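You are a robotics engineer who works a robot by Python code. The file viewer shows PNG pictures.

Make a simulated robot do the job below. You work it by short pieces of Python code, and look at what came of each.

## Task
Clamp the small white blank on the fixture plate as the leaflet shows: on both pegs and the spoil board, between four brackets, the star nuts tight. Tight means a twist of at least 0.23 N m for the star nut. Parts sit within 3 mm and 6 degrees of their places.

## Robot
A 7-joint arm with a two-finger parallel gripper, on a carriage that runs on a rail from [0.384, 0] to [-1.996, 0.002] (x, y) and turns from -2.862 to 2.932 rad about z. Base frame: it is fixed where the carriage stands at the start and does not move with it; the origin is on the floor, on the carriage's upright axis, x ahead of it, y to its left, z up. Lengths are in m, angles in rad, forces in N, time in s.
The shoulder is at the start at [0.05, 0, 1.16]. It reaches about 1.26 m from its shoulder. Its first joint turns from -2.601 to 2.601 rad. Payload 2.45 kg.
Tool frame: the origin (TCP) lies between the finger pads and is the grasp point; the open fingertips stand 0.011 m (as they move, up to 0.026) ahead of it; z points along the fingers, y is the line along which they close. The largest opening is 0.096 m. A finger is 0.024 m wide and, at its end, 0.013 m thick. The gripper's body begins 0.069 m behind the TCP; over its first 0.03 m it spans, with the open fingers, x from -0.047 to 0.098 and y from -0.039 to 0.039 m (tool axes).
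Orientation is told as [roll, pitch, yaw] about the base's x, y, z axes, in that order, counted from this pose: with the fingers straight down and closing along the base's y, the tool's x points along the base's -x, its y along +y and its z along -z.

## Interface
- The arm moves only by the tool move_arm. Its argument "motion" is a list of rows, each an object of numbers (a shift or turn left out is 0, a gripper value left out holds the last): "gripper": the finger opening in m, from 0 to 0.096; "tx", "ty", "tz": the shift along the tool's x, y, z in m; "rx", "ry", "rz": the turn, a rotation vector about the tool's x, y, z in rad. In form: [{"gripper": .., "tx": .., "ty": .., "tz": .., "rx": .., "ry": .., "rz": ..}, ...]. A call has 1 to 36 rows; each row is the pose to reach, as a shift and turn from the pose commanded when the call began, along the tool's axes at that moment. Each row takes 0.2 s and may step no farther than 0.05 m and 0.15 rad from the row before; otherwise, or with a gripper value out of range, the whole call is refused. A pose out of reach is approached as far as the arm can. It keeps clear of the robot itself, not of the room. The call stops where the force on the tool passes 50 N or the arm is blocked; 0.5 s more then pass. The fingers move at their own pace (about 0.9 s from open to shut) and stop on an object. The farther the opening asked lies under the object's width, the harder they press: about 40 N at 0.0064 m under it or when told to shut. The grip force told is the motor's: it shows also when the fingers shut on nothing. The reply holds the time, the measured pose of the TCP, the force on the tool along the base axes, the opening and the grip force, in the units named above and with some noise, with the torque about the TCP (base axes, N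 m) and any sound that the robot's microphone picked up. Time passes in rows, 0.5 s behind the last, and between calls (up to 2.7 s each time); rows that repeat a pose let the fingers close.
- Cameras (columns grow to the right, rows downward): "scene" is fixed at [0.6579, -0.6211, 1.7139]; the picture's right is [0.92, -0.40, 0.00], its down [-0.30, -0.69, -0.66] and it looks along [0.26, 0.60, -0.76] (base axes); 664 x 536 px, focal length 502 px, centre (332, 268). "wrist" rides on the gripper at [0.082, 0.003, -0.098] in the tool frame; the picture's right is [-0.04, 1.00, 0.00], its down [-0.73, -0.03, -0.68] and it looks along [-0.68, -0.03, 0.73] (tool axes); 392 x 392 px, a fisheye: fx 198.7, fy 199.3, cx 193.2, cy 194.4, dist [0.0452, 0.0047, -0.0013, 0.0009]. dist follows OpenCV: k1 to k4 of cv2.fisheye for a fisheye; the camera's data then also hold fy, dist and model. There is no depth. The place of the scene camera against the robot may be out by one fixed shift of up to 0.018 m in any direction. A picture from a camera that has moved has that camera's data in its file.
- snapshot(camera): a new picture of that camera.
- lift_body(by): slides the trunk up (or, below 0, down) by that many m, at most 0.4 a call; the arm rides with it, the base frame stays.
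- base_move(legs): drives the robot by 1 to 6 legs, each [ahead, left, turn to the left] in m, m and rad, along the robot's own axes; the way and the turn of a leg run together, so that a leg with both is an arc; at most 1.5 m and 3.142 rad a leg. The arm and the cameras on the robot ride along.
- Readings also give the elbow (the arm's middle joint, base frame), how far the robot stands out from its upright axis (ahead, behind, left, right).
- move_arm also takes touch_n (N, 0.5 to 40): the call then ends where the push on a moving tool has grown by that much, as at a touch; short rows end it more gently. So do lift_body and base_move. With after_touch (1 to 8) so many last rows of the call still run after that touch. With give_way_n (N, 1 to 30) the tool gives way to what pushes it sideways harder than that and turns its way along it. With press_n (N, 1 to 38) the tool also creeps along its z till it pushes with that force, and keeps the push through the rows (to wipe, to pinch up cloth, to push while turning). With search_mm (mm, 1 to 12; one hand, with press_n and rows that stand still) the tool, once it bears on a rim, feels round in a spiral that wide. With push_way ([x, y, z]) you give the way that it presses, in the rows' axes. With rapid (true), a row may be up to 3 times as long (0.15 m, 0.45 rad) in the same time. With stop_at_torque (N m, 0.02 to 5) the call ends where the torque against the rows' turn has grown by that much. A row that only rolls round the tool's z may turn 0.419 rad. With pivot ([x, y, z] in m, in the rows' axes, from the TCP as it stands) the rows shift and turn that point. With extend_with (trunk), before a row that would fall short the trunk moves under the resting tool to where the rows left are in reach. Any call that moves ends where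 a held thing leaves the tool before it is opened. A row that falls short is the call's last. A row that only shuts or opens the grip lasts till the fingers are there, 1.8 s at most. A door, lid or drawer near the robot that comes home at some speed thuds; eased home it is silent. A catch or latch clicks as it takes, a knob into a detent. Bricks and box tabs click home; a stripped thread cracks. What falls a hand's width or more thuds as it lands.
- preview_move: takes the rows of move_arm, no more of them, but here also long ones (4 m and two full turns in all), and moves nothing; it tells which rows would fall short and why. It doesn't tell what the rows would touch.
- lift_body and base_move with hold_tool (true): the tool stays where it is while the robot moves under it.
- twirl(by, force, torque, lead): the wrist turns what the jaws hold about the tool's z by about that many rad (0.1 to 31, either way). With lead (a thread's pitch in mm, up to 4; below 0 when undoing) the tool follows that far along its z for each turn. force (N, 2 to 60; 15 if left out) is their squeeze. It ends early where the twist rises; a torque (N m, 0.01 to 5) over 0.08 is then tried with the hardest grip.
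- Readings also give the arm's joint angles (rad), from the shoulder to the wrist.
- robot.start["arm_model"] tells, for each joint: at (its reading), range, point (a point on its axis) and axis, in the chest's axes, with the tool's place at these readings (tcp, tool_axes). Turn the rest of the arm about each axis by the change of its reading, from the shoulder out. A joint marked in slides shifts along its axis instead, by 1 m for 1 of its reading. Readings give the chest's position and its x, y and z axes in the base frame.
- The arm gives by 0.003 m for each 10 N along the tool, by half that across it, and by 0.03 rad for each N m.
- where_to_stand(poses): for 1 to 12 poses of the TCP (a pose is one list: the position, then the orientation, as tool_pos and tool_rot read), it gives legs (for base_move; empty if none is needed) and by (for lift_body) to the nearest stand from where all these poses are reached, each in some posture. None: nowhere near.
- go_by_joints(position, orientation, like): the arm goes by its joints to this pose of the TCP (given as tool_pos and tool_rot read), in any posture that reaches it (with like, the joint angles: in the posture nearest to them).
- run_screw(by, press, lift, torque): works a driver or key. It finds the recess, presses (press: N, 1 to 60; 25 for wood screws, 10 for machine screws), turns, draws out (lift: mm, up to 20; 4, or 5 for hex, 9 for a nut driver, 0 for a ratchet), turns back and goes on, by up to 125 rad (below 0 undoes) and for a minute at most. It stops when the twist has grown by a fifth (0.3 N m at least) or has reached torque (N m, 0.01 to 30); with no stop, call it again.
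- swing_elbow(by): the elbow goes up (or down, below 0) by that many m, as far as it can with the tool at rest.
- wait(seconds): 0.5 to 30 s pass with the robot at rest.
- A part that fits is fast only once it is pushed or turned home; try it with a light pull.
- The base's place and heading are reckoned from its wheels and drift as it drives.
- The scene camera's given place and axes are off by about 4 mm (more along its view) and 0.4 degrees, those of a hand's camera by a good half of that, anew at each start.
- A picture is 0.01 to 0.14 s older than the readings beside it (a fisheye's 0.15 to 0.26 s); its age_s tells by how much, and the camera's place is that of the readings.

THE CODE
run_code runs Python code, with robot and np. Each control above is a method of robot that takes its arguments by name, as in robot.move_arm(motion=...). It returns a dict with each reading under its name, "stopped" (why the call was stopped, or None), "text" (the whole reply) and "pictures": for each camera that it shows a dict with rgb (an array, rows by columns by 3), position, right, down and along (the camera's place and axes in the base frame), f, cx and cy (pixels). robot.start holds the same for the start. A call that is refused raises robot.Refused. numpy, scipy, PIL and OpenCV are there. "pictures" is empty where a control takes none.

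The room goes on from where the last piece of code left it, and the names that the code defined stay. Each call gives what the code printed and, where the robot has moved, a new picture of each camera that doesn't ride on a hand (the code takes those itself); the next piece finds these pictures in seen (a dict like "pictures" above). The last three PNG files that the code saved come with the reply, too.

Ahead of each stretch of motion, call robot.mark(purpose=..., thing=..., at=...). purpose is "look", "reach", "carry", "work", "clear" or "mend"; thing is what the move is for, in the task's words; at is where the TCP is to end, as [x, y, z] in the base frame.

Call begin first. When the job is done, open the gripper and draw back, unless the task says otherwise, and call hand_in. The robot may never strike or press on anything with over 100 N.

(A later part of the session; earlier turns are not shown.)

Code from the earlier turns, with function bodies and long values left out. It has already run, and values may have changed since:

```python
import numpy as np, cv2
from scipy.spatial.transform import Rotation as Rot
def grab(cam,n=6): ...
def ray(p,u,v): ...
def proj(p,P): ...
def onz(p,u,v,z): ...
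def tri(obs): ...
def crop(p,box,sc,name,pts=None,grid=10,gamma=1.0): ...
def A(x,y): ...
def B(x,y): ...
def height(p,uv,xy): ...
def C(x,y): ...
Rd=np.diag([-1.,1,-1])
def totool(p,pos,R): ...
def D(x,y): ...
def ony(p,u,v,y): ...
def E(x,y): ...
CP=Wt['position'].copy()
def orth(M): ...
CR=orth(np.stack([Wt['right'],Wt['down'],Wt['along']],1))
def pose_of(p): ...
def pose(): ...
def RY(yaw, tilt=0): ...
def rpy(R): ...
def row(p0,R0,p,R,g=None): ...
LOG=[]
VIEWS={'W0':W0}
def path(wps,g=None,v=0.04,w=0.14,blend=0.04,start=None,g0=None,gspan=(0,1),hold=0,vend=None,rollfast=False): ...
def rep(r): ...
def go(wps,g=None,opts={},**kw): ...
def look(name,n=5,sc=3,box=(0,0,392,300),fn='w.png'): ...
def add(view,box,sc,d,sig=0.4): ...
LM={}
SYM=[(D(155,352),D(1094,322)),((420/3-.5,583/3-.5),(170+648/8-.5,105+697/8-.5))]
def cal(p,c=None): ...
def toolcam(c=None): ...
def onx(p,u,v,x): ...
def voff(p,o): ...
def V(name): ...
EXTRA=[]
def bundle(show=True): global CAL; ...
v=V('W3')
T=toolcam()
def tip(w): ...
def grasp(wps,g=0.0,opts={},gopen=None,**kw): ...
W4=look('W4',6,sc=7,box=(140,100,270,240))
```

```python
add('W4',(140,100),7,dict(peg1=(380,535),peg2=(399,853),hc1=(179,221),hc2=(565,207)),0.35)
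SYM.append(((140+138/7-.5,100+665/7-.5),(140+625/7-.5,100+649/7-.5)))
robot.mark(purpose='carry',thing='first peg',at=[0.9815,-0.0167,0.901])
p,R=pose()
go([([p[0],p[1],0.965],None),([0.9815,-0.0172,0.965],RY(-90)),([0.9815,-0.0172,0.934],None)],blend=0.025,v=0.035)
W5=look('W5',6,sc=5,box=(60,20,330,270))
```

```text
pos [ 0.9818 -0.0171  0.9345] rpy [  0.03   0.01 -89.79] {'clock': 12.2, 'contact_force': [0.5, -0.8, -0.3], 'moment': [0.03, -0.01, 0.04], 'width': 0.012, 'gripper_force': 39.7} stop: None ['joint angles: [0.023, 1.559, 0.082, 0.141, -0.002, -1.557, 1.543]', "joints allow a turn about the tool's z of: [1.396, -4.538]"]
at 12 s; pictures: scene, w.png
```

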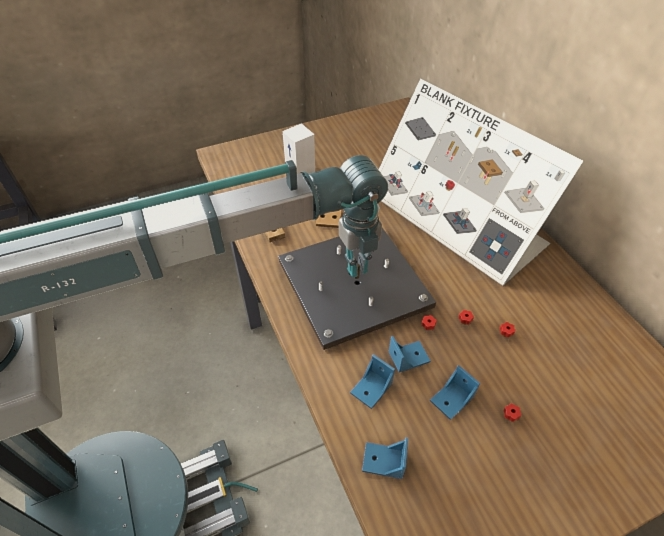

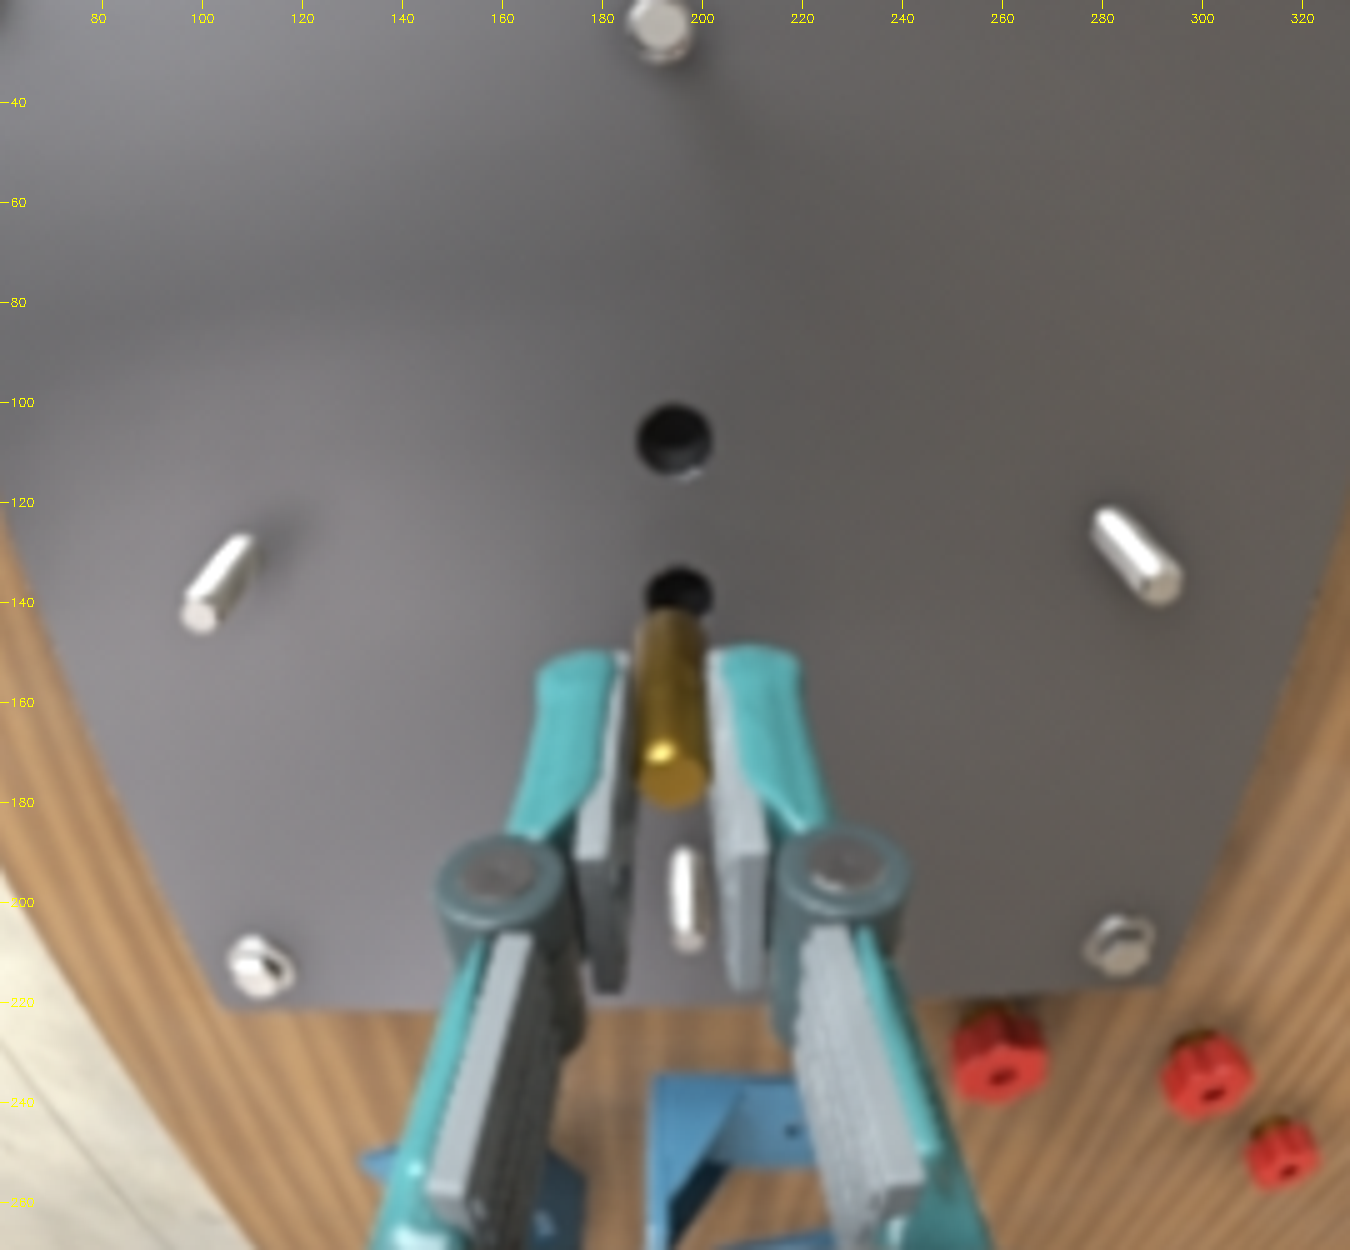

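```python
add('W5',(60,20),5,dict(holeL=(674,441),holeR=(679,595),studL=(661,22),studN=(200,616),studF=(1162,585),studR=(689,943),cNR=(226,1010),cFR=(1160,984),boltFR=(1122,960),nut1=(1002,1075),nut2=(1212,1093),nut3=(1289,1169)),0.3)
add('S',(340,300),6,dict(nut1=(536,125),nut2=(761,92),nut3=(1009,166),nut4=(1039,665)))
EXTRA.append(lambda L:np.array([L[k][2]-L['cNL'][2] for k in('cFR','cNR')]+[L[k][2]-L['studN'][2] for k in('studF','studL','studR')])/.0003)
EXTRA.append(lambda L:np.r_[((L['studN']+L['studF'])-(L['holeL']+L['holeR']))[:2],((L['studL']+L['studR'])-(L['holeL']+L['holeR']))[:2]]/.0003)
bundle(('peg','hole','c','stud','nut'))
v=V('W5');T=toolcam()
def circ(c,r,n=24,R=np.eye(3)):
    a=np.linspace(0,2*np.pi,n,endpoint=False);return np.array(c)+(R@np.stack([r*np.cos(a),r*np.sin(a),0*a])).T
p4,R4=pose_of(W4);pt=R4.T@(LM['peg1']-p4);print('peg top in tool',pt)
pts=np.r_[proj(v,circ(LM['holeR'],.0065)),proj(v,circ(LM['holeL'],.0065)),proj(T,circ([pt[0],0,pt[2]],.005)),proj(T,circ([pt[0],0,pt[2]+.039],.006))]
crop(W5,(165,95,225,190),12,'w.png',pts=pts,gamma=.8)
```

```text
cal [-0.9 -1.6  1.1 -4.8  4.1 -2.9 -6.1 -7.4  6.4 -5.6  3.1 -5.7] 
sd [1.  0.2 0.9 1.7 2.6 1.6 4.1 3.1 4.6 3.5 3.9 2.4] rms 0.7277234586340476
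cFL [1.1131 0.1256 0.8648] [0.9 1.4 1.2] maxerr 0.7
cFR [ 1.1131 -0.1341  0.8648] [0.8 1.4 1.2] maxerr 0.1
cNL [0.8532 0.1274 0.8648] [0.5 1.3 1.2] maxerr 0.2
cNR [ 0.8537 -0.1345  0.8648] [0.8 1.4 1.2] maxerr 0.0
holeL [0.983  0.011  0.8648] [0.4 1.1 1.2] maxerr 0.4
holeR [ 0.983  -0.0187  0.8648] [0.4 1.1 1.2] maxerr 0.3
nut1 [ 1.0741 -0.1707  0.8658] [0.7 1.5 1.4] maxerr 0.1
nut2 [ 1.1527 -0.1905  0.8656] [1.  1.6 1.4] maxerr 0.1
nut3 [ 1.213  -0.2503  0.8655] [1.2 1.8 1.5] maxerr 0.2
peg1 [0.8731 0.2606 0.8889] [0.3 1.2 1.3] maxerr 0.6
peg2 [0.8732 0.2127 0.8893] [0.3 1.3 1.2] maxerr 0.5
studF [ 1.0633 -0.0037  0.8892] [0.5 1.1 1.1] maxerr 1.5
studL [0.9831 0.0769 0.8891] [0.3 1.  1.1] maxerr 0.5
studN [ 0.9027 -0.004   0.8892] [0.5 1.1 1.1] maxerr 1.3
studR [ 0.9829 -0.0846  0.8893] [0.4 1.2 1.1] maxerr 0.2
peg top in tool [-0.0001 -0.0004  0.0112]
at 12 s; pictures: w.png
```

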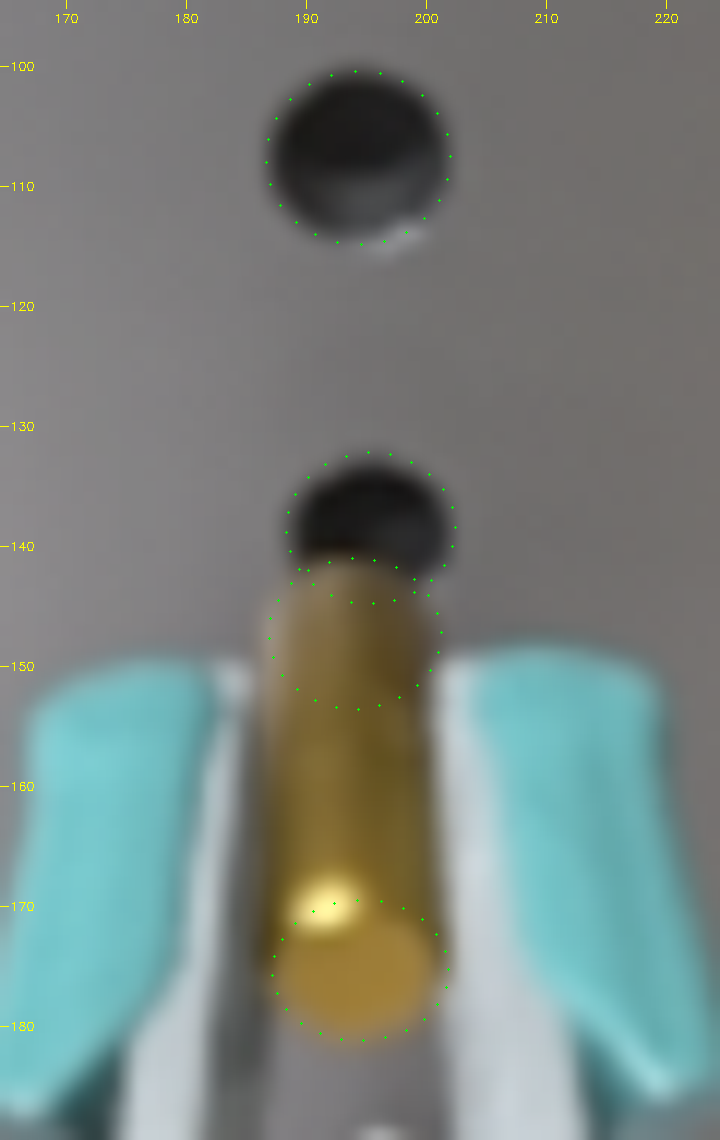

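```python
tg=np.array([0.9835,-0.019])
robot.mark(purpose='carry',thing='first peg',at=[*tg,0.901])
go([([*tg,0.921],RY(-90))],v=0.012)
W6=look('W6',4,sc=12,box=(165,95,225,190),fn='w1.png')
r=go([([*tg,0.917],RY(-90)),([*tg,0.899],None)],v=0.005,blend=0,opts=dict(touch_n=4))
W7=look('W7',4,sc=12,box=(165,95,225,190))
```

```text
pos [ 0.9839 -0.018   0.9218] rpy [  0.08  -0.05 -89.76] {'clock': 13.2, 'contact_force': [0.5, -0.9, -0.6], 'moment': [0.0, 0.01, -0.01], 'width': 0.012, 'gripper_force': 40.1} stop: None ['joint angles: [0.024, 1.538, 0.084, 0.141, 0.0, -1.536, 1.541]', "joints allow a turn about the tool's z of: [1.396, -4.538]"]
pos [ 0.9839 -0.0181  0.9037] rpy [  0.07   0.01 -90.32] {'clock': 15.2, 'contact_force': [-0.1, 0.0, 0.4], 'moment': [0.01, -0.01, 0.01], 'width': 0.012, 'gripper_force': 40.3} stop: stopped in row 7: the force on the tool changed by as much as was asked; the commanded pose now lies on the row's line, as far along as the tool got ['joint angles: [0.024, 1.511, 0.084, 0.143, -0.002, -1.51, 1.55]', "joints allow a turn about the tool's z of: [1.396, -4.538]", "stopped in row 7: the force on the tool changed by as much as was asked; the commanded pose now lies on the row's line, as far along as the tool got"]
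at 15 s; pictures: scene, w1.png, w.png
```

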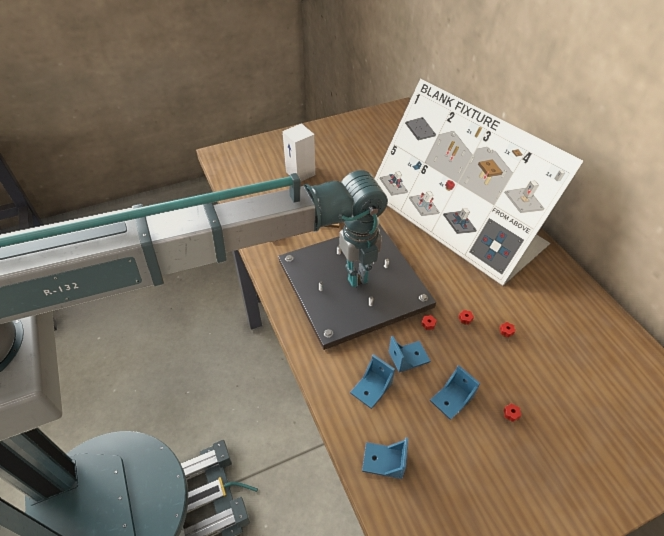

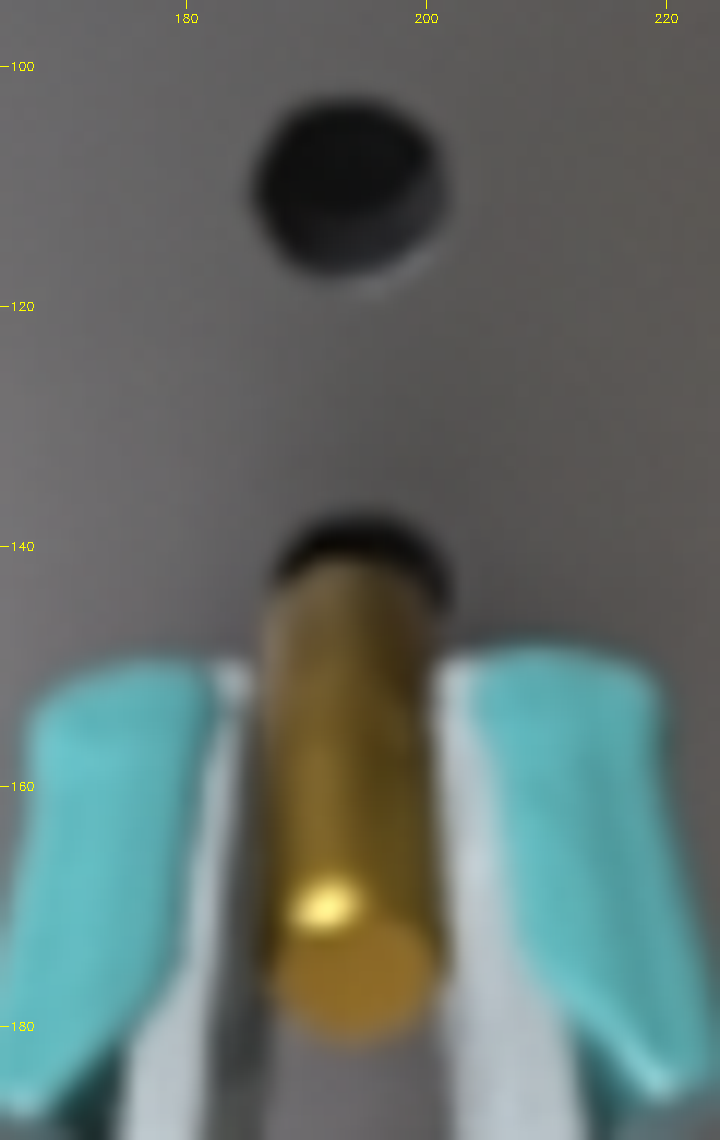

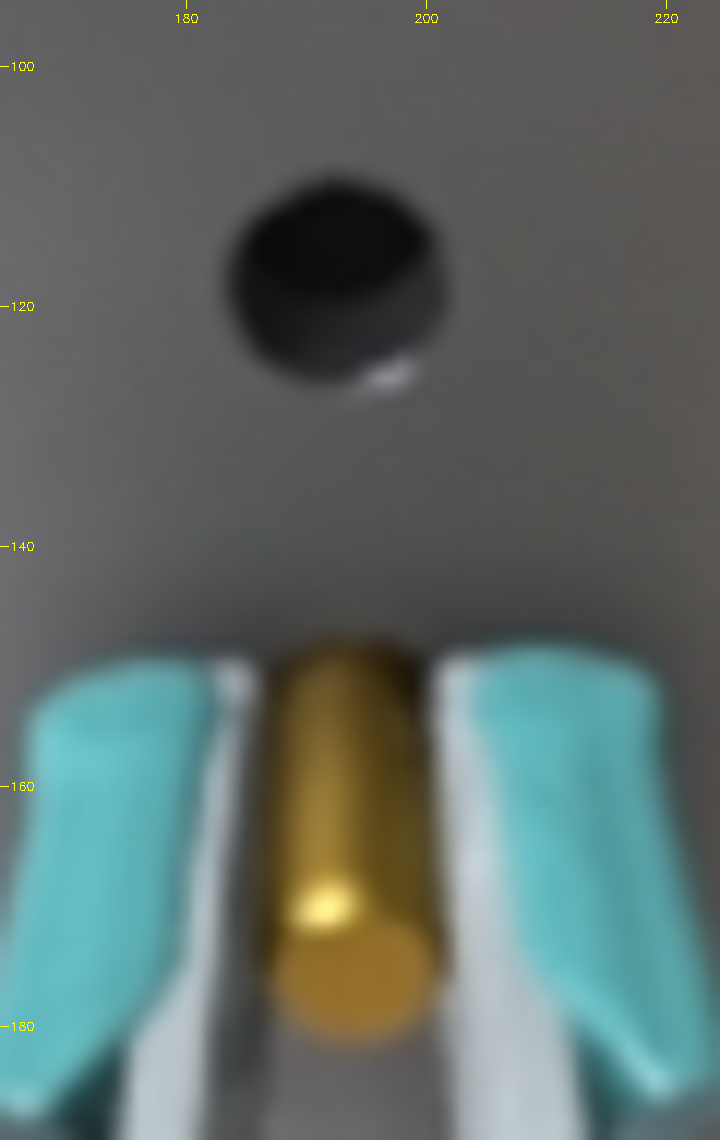

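```python
robot.mark(purpose='work',thing='first peg',at=[*tg,0.902])
r=rep(robot.move_arm(motion=[{'tz':0.0}]*6,press_n=18))
W8=look('W8',4,sc=12,box=(165,95,225,190))
v=cal(W7)
print('hole depth',height(v,(165+338/12-.5,95+300/12-.5),LM['holeL']+[0,-.0063,0]))
```

```text
pos [ 0.9836 -0.0181  0.9035] rpy [  0.22   0.12 -90.33] {'clock': 16.6, 'contact_force': [2.9, -0.7, 18.7], 'moment': [-0.01, -0.08, -0.03], 'width': 0.012, 'gripper_force': 40.0} stop: None ['mean force: [2.5, -0.91, 13.8]', 'joint angles: [0.026, 1.51, 0.084, 0.143, 0.002, -1.508, 1.55]', "joints allow a turn about the tool's z of: [1.396, -4.538]"]
hole depth [0.9838 0.0047 0.8481]
at 17 s; pictures: scene, w.png
```

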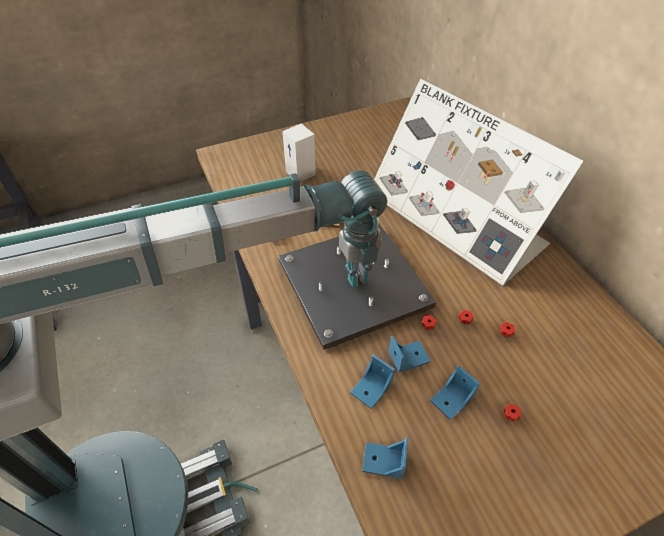

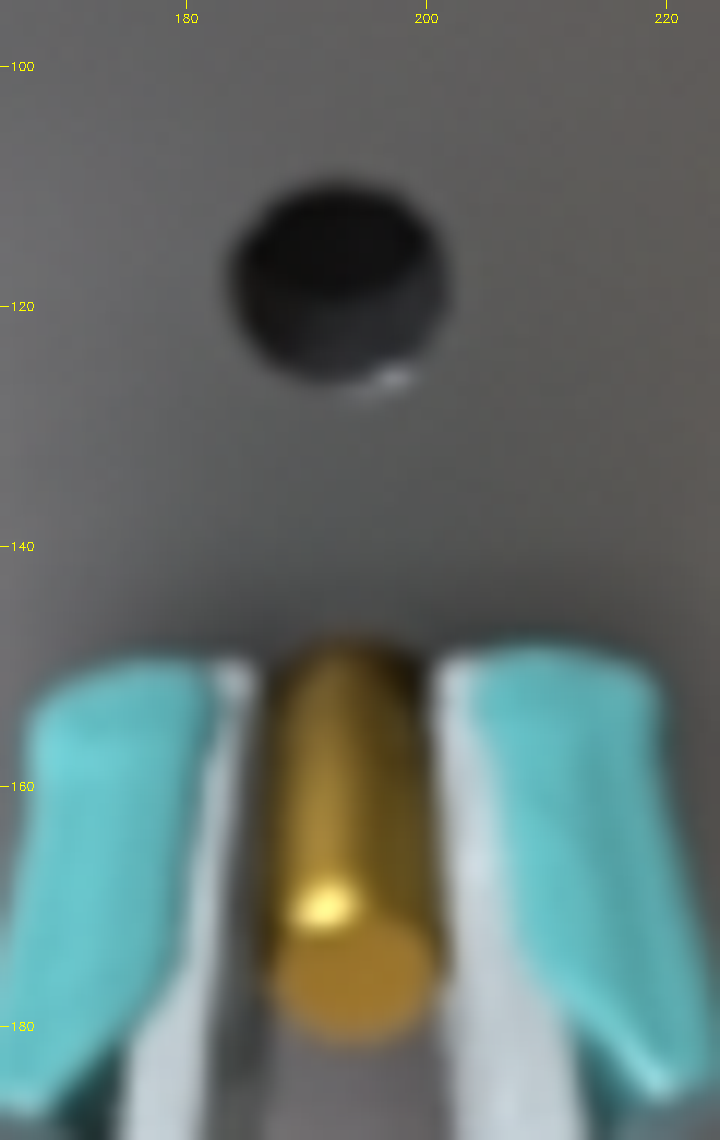

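```python
r=rep(robot.move_arm(motion=[{'tz':-0.003},{'tz':-0.0055},{'tz':-0.0068},{'tz':-0.0068},{'tz':-0.0068}]))
W9=look('W9',8,sc=20,box=(175,100,212,135),fn='w.png')
v=cal(W9);c=onz(v,192.6,117.7,.8648);print(c)
crop(W9,(175,100,212,135),24,'w.png',gamma=.55,pts=np.r_[proj(v,circ(c,.0065)),proj(v,circ(c-[0,0,.014],.0065))])
```

```text
pos [ 0.9829 -0.0198  0.9036] rpy [  0.05   0.18 -90.35] {'clock': 17.7, 'contact_force': [2.8, 0.1, 0.4], 'moment': [-0.03, -0.12, -0.01], 'width': 0.012, 'gripper_force': 39.5} stop: None ['mean force: [3.31, 0.99, 2.46]', 'joint angles: [0.026, 1.511, 0.084, 0.143, 0.003, -1.511, 1.548]', "joints allow a turn about the tool's z of: [1.396, -4.538]"]
[0.983  0.0109 0.8648]
at 18 s; pictures: scene, w.png
```

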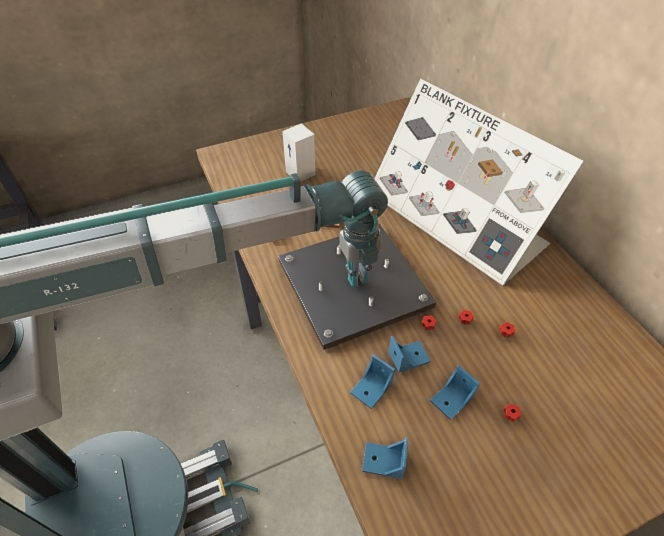

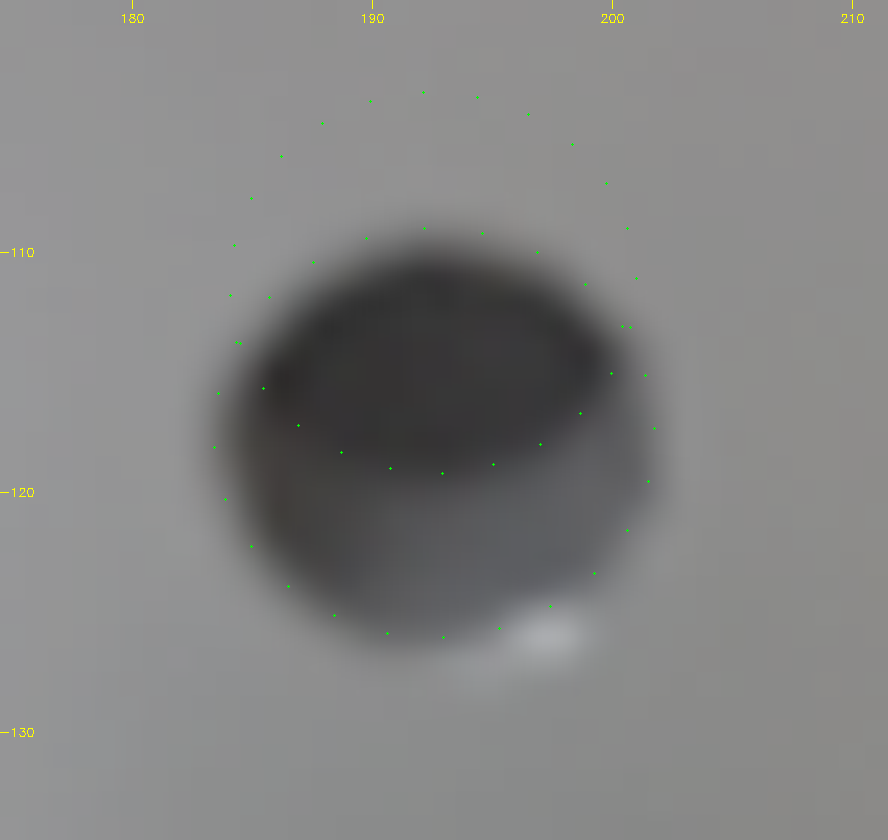

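```python
r=rep(robot.move_arm(motion=[{'tz':-0.002,'ty':0.0005}]*4))
```

```text
pos [ 0.9828 -0.019   0.9036] rpy [ -0.29   0.16 -90.41] {'clock': 18.6, 'contact_force': [-0.2, -0.3, -0.5], 'moment': [0.01, -0.05, 0.02], 'width': 0.012, 'gripper_force': 39.9} stop: None ['mean force: [0.73, 0.07, -0.93]', 'joint angles: [0.026, 1.513, 0.084, 0.143, 0.002, -1.517, 1.548]', "joints allow a turn about the tool's z of: [1.396, -4.538]"]
at 19 s; pictures: scene
```

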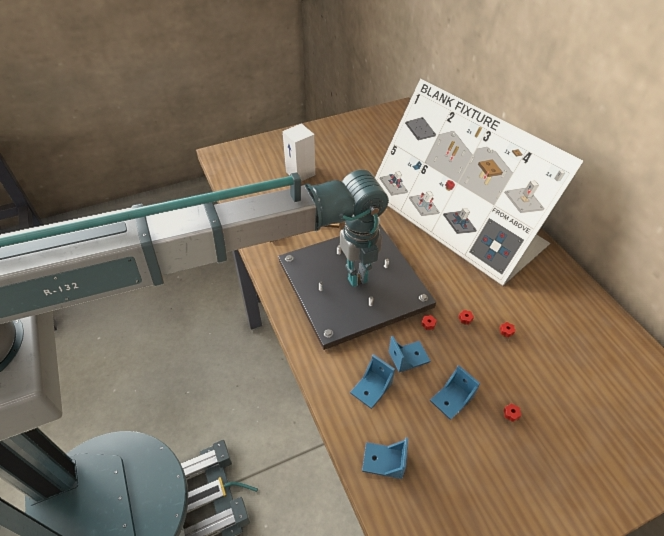

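```python
r=rep(robot.move_arm(motion=[{'tz':-0.0015}]*4))
```

```text
pos [ 0.9835 -0.0183  0.9076] rpy [ -0.16   0.3  -90.21] {'clock': 19.5, 'contact_force': [1.3, 1.4, -0.8], 'moment': [0.09, -0.02, 0.01], 'width': 0.012, 'gripper_force': 39.6} stop: None ['mean force: [1.09, 1.67, -1.18]', 'joint angles: [0.028, 1.517, 0.084, 0.143, 0.005, -1.518, 1.546]', "joints allow a turn about the tool's z of: [1.396, -4.538]"]
at 20 s; pictures: scene
```

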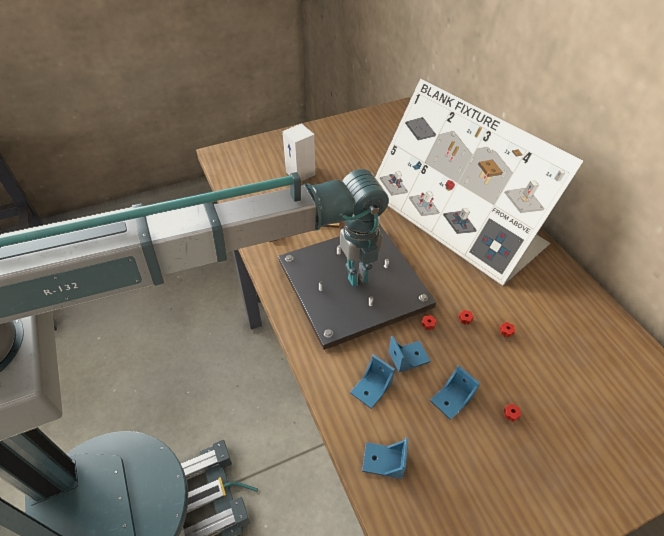

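```python
am=robot.start['arm_model']
def fk(q,chest=(0,0,0)):
    t=np.array(am['tcp']);R=np.array(am['tool_axes']).T
    for i in range(6,-1,-1):
        d=q[i]-am['at'][i];a=np.array(am['axis'][i]);c=np.array(am['point'][i])
        if am['slides'][i]: t=t+a*d
        else:
            M=Rot.from_rotvec(a*d).as_matrix();t=c+M@(t-c);R=M@R
    return t+chest,R
for r in LOG:
    t,R=fk(r['joint angles'],r['chest position'])
    print(r['clock'],r['tool_pos'],np.degrees(r['tool_rot']).round(2),'fk',t,rpy(R).round(2),r['chest position'],r['robot x, y, heading'],r['chest axes'][0])
def darkc(p,u,v,r=11):
    g=p['rgbf'].mean(2);y,x=np.mgrid[:392,:392];m=np.hypot(x-u,y-v)<r;ring=(np.hypot(x-u,y-v)<r+2)&~m
    w=np.clip((np.median(g[ring])-g-5)/15,0,1)*m;return (w*x).sum()/w.sum(),(w*y).sum()/w.sum()
W10=look('W10',4,sc=12,box=(165,95,225,190))
for n,uv in [('W5',(194.3,107.7)),('W6',(193.7,110)),('W7',(193,118)),('W8',(193,118)),('W9',(193,118)),('W10',(193,116))]:
    c=darkc(VIEWS[n],*uv);print(n,np.round(c,2),onz(cal(VIEWS[n]),*c,.8648),pose_of(VIEWS[n])[0])
```

```text
2.1 [0.9126, 0.6251, 1.1426] [-0.06  0.06 -0.06] fk [0.9133 0.6269 1.142 ] [-0.  0.  0.] [0.2477, 0.0007, 1.1612] [0.2466, -0.0022, -0.0] [1.0, -0.0015, -0.0002]
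5.4 [0.8752, 0.2867, 0.983] [  0.17   0.23 -89.9 ] fk [0.8738 0.2879 0.9852] [  0.08   0.36 -89.76] [0.2479, 0.0006, 1.1612] [0.2471, -0.0022, -0.0] [1.0, -0.0015, 0.0001]
6.9 [0.8724, 0.2592, 0.9238] [ -0.11  -0.11 -89.84] fk [0.8719 0.2605 0.9239] [ -0.11  -0.18 -89.89] [0.248, 0.0006, 1.1612] [0.2471, -0.0022, -0.0] [1.0, -0.0015, 0.0]
8.9 [0.8731, 0.2614, 0.9019] [  0.23  -0.23 -90.3 ] fk [0.8739 0.2628 0.9022] [  0.17  -0.24 -90.22] [0.248, 0.0006, 1.1612] [0.2471, -0.0022, -0.0] [1.0, -0.0015, 0.0]
12.2 [0.9822, -0.0164, 0.9346] [  0.17  -0.11 -89.84] fk [ 0.9812 -0.0156  0.9365] [  0.11  -0.12 -89.72] [0.248, 0.0006, 1.1612] [0.2471, -0.0022, -0.0] [1.0, -0.0015, 0.0]
13.2 [0.9842, -0.0173, 0.9207] [  0.17  -0.11 -89.84] fk [ 0.983  -0.0159  0.9221] [  0.11  -0.   -89.67] [0.2481, 0.0006, 1.1612] [0.2471, -0.0022, -0.0] [1.0, -0.0015, -0.0001]
15.2 [0.9839, -0.0184, 0.9036] [  0.17  -0.11 -90.36] fk [ 0.9838 -0.0163  0.9034] [  0.05  -0.12 -90.18] [0.248, 0.0006, 1.1611] [0.2471, -0.0022, -0.0] [1.0, -0.0015, 0.0]
16.6 [0.9837, -0.0184, 0.9034] [  0.29   0.06 -90.3 ] fk [ 0.9811 -0.018   0.9027] [  0.12   0.11 -90.31] [0.2452, -0.0006, 1.1611] [0.2471, -0.0022, -0.0] [1.0, -0.0015, 0.001]
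17.7 [0.9838, -0.0185, 0.9036] [  0.17   0.17 -90.3 ] fk [ 0.9842 -0.0165  0.9034] [  0.     0.17 -90.19] [0.2486, 0.0007, 1.1611] [0.2471, -0.0022, -0.0] [1.0, -0.0014, -0.0001]
18.6 [0.9832, -0.0194, 0.9045] [ -0.23   0.06 -90.24] fk [ 0.9834 -0.0168  0.9049] [ -0.23   0.12 -90.19] [0.2486, 0.0006, 1.1612] [0.2471, -0.0022, -0.0] [1.0, -0.0015, -0.0001]
19.5 [0.9832, -0.0189, 0.906] [ -0.23   0.34 -90.24] fk [ 0.9843 -0.0173  0.9076] [ -0.05   0.29 -90.2 ] [0.2487, 0.0008, 1.1612] [0.2471, -0.0022, -0.0] [1.0, -0.0014, -0.0001]
W5 [194.43 107.17] [0.9831 0.0115 0.8648] [ 0.9818 -0.0171  0.9345]
W6 [193.63 110.04] [0.9846 0.0122 0.8648] [ 0.9839 -0.018   0.9218]
W7 [192.54 117.75] [0.984  0.0125 0.8648] [ 0.9839 -0.0181  0.9037]
W8 [192.74 117.91] [0.9839 0.0124 0.8648] [ 0.9836 -0.0181  0.9035]
W9 [192.71 117.8 ] [0.9831 0.0108 0.8648] [ 0.9829 -0.0198  0.9036]
W10 [192.5  116.16] [0.9833 0.0122 0.8648] [ 0.9835 -0.0183  0.9076]
at 20 s; pictures: w.png
```

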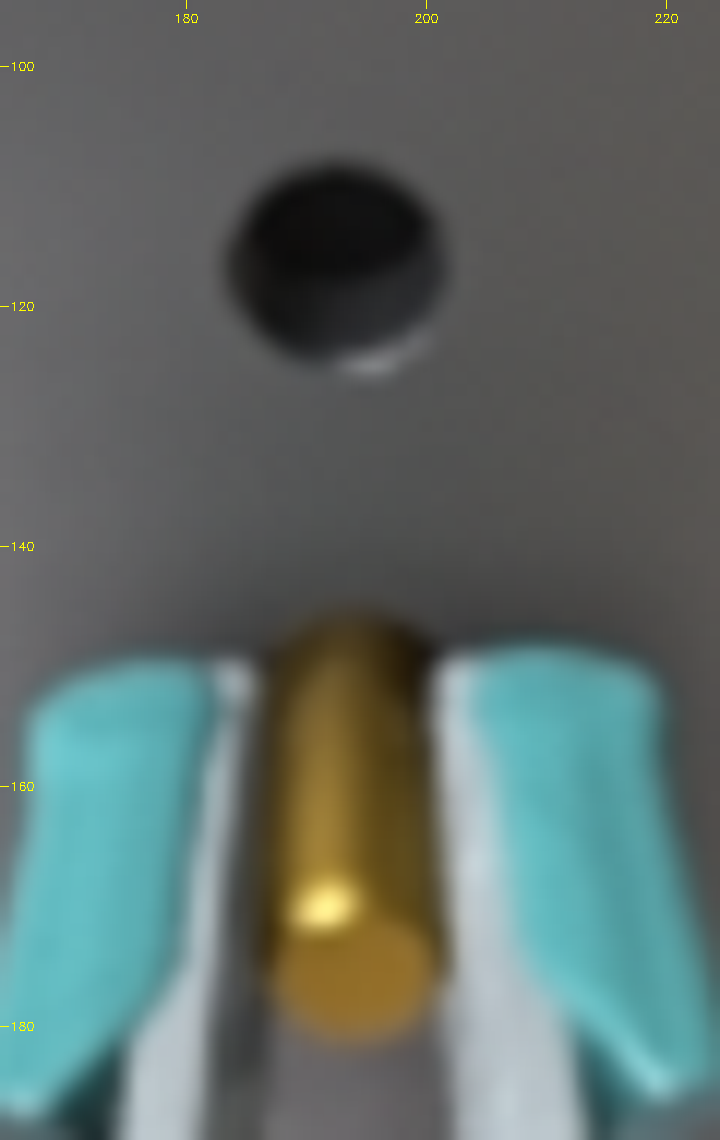

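```python
def fkr(r):
    t,R=fk(r['joint angles']);Cx=orth(np.array(r['chest axes']).T)
    return np.array(r['chest position'])+Cx@t,Cx@R
dd=np.array([np.array(r['tool_pos'])-fkr(r)[0] for r in LOG]);print(dd.mean(0),dd.std(0))
FKO=dd.mean(0)
def fused(r,pc):
    t,R=fkr(r);t=t+FKO;tc,Rc=pc
    Rr=Rot.from_euler('xyz',r['tool_rot']).as_matrix()@Rd
    return .6*t+.2*tc+.2*np.array(r['tool_pos']),orth(.4*R+.4*Rc+.2*Rr)
def setpose(p,t,R):
    p['position']=t+R@CP;p['right'],p['down'],p['along']=(R@CR).T
for n,i in dict(W1=0,W2=1,W3=2,W4=3,W5=4,W6=5,W7=6,W8=7,W9=8,W10=10).items():
    pc=pose_of(VIEWS[n]);print(n,(pc[0]-fkr(LOG[i])[0])*1000);setpose(VIEWS[n],*fused(LOG[i],pc))
def pose(): return fused(LOG[-1],pose_of(robot.snapshot(camera='wrist')['pictures']['wrist']))
def look(name,n=5,sc=3,box=(0,0,392,300),fn='w.png',gamma=1.):
    p=grab('wrist',n);setpose(p,*fused(LOG[-1],pose_of(p)));VIEWS[name]=p;crop(p,box,sc,fn,grid=20,gamma=gamma);return p
for n,uv in [('W5',(194.3,107.7)),('W6',(193.7,110)),('W7',(193,118)),('W8',(193,118)),('W9',(193,118)),('W10',(193,116))]:
    c=darkc(VIEWS[n],*uv);print(n,np.round(c,2),onz(cal(VIEWS[n]),*c,.8648),pose_of(VIEWS[n])[0])
r=rep(robot.move_arm(motion=[{'tz':0.0}]*9,press_n=34))
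```

```text
[ 0.0001 -0.0005 -0.0006] [0.0011 0.0006 0.0009]
W1 [ 0.2635 -1.7449  0.2654]
W2 [ 0.0345 -1.0428 -2.0373]
W3 [-0.5699 -0.171  -0.8103]
W4 [-0.861  -1.1564 -2.114 ]
W5 [ 0.5766 -0.4396 -2.0022]
W6 [ 0.9677 -1.0403 -0.2492]
W7 [ 0.1162 -0.659   0.2908]
W8 [2.2148 1.0466 0.0697]
W9 [-1.2188 -2.2497  0.3165]
W10 [-0.6789  0.1089  0.0414]
W5 [194.43 107.17] [0.983  0.0112 0.8648] [ 0.9816 -0.017   0.9354]
W6 [193.63 110.04] [0.9842 0.0128 0.8648] [ 0.9835 -0.0175  0.9213]
W7 [192.54 117.75] [0.984  0.0127 0.8648] [ 0.9839 -0.018   0.9031]
W8 [192.74 117.91] [0.9827 0.0116 0.8648] [ 0.9824 -0.0191  0.9031]
W9 [192.71 117.8 ] [0.9841 0.0123 0.8648] [ 0.9839 -0.0185  0.9031]
W10 [192.5  116.16] [0.9838 0.012  0.8648] [ 0.984  -0.0188  0.9069]
pos [ 0.9839 -0.0191  0.8957] rpy [  0.09   0.09 -90.33] {'clock': 21.5, 'contact_force': [2.7, 0.7, 32.1], 'moment': [0.03, 0.03, -0.03], 'width': 0.012, 'gripper_force': 40.3} stop: None ['mean force: [1.72, 0.95, 19.2]', 'joint angles: [0.026, 1.499, 0.086, 0.143, 0.002, -1.499, 1.548]', "joints allow a turn about the tool's z of: [1.396, -4.538]"]
at 22 s; pictures: scene
```

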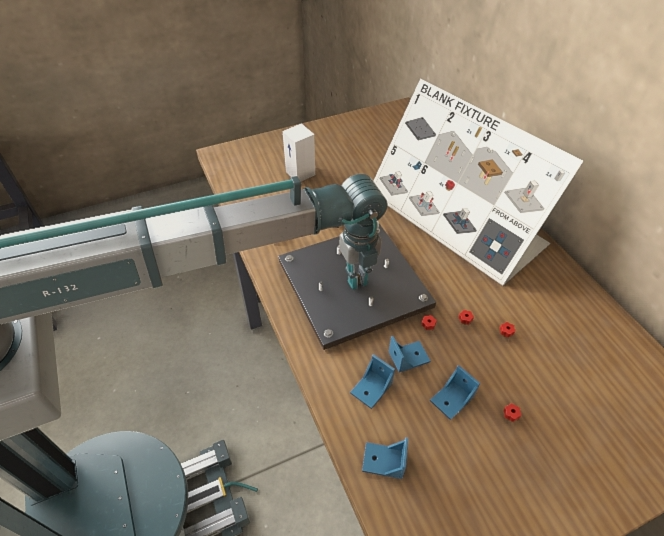

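```python
W11=look('W11',5,sc=12,box=(165,95,225,195))
print(pose_of(W11)[0])
```

```text
[ 0.9839 -0.0191  0.8957]
at 22 s; pictures: w.png
```

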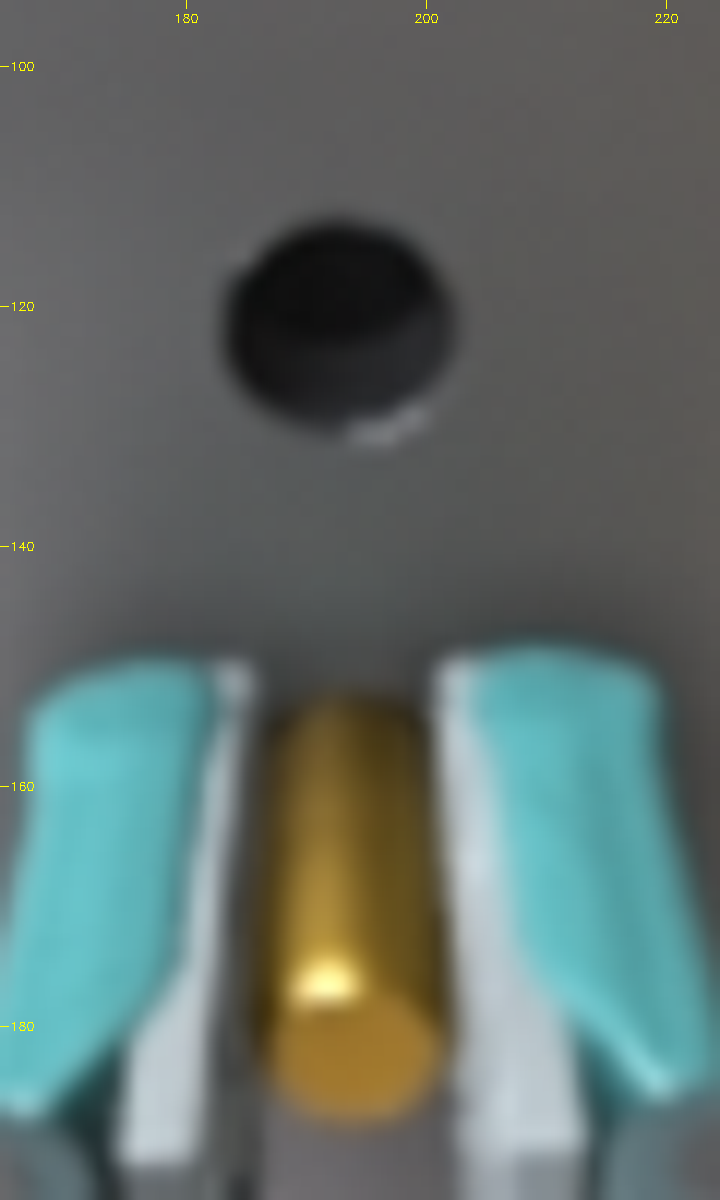

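```python
r=rep(robot.move_arm(motion=[{'tz':-0.005},{'tz':-0.010},{'tz':-0.0145},{'tz':-0.0145},{'tz':-0.0145}]))
```

```text
pos [ 0.9839 -0.0184  0.8962] rpy [ -0.19   0.1  -90.33] {'clock': 22.7, 'contact_force': [0.3, 0.8, -0.7], 'moment': [0.01, -0.02, 0.01], 'width': 0.012, 'gripper_force': 40.2} stop: None ['mean force: [0.61, 0.29, -0.15]', 'joint angles: [0.026, 1.503, 0.086, 0.143, 0.002, -1.506, 1.548]', "joints allow a turn about the tool's z of: [1.396, -4.538]"]
at 23 s; pictures: scene
```

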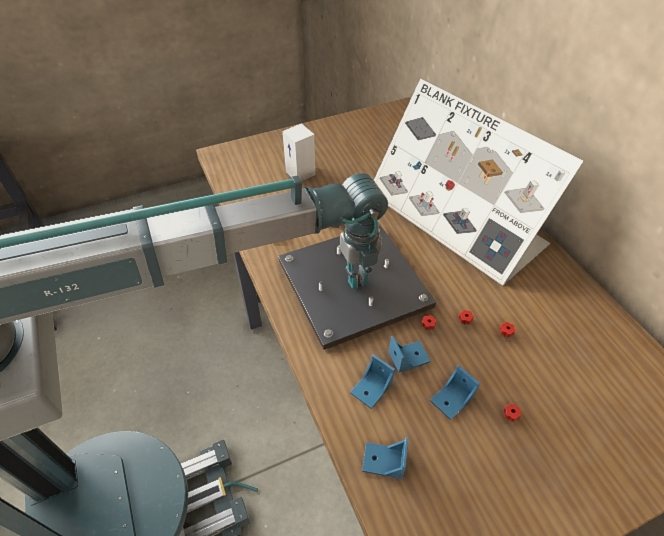

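```python
def release_go(wps,g,pre=None,g2=None,gspan=(0.4,1),opts={},**kw):
    rows=path(wps,g2,gspan=gspan,**kw)
    rows=(pre or [])+[{'gripper':g}]+rows
    assert len(rows)<=36,len(rows)
    return rep(robot.move_arm(motion=rows,**opts))
p,R=pose()
robot.mark(purpose='clear',thing='first peg',at=[p[0],p[1],0.935])
release_go([([p[0],p[1],0.935],None)],0.026,v=0.03)
W12=look('W12',4,sc=5,box=(60,20,330,270),fn='w1.png')
robot.mark(purpose='reach',thing='second peg',at=[0.8733,0.2135,0.9005])
go([([0.96,0.03,0.945],None),([0.8733,0.2135,0.945],RY(-90)),([0.8733,0.2135,0.9005],None)],blend=0.02,v=0.035)
W13=look('W13',5,sc=5,box=(130,50,380,270))
```

```text
pos [ 0.9837 -0.0182  0.9345] rpy [ -0.17   0.13 -90.28] {'clock': 24.4, 'contact_force': [-0.1, -0.3, -0.3], 'moment': [-0.01, 0.02, 0.02], 'width': 0.0256, 'gripper_force': 0.0} stop: None ['joint angles: [0.026, 1.559, 0.086, 0.141, 0.002, -1.562, 1.548]', "joints allow a turn about the tool's z of: [1.396, -4.538]"]
pos [0.8719 0.2138 0.9012] rpy [ -0.06  -0.16 -89.75] {'clock': 27.2, 'contact_force': [-0.3, -0.4, -0.4], 'moment': [0.0, -0.02, 0.02], 'width': 0.0256, 'gripper_force': 0.1} stop: None ['joint angles: [-0.358, 1.503, 0.051, 0.103, -0.002, -1.504, 1.923]', "joints allow a turn about the tool's z of: [1.047, -4.887]"]
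at 27 s; pictures: scene, w1.png, w.png
```

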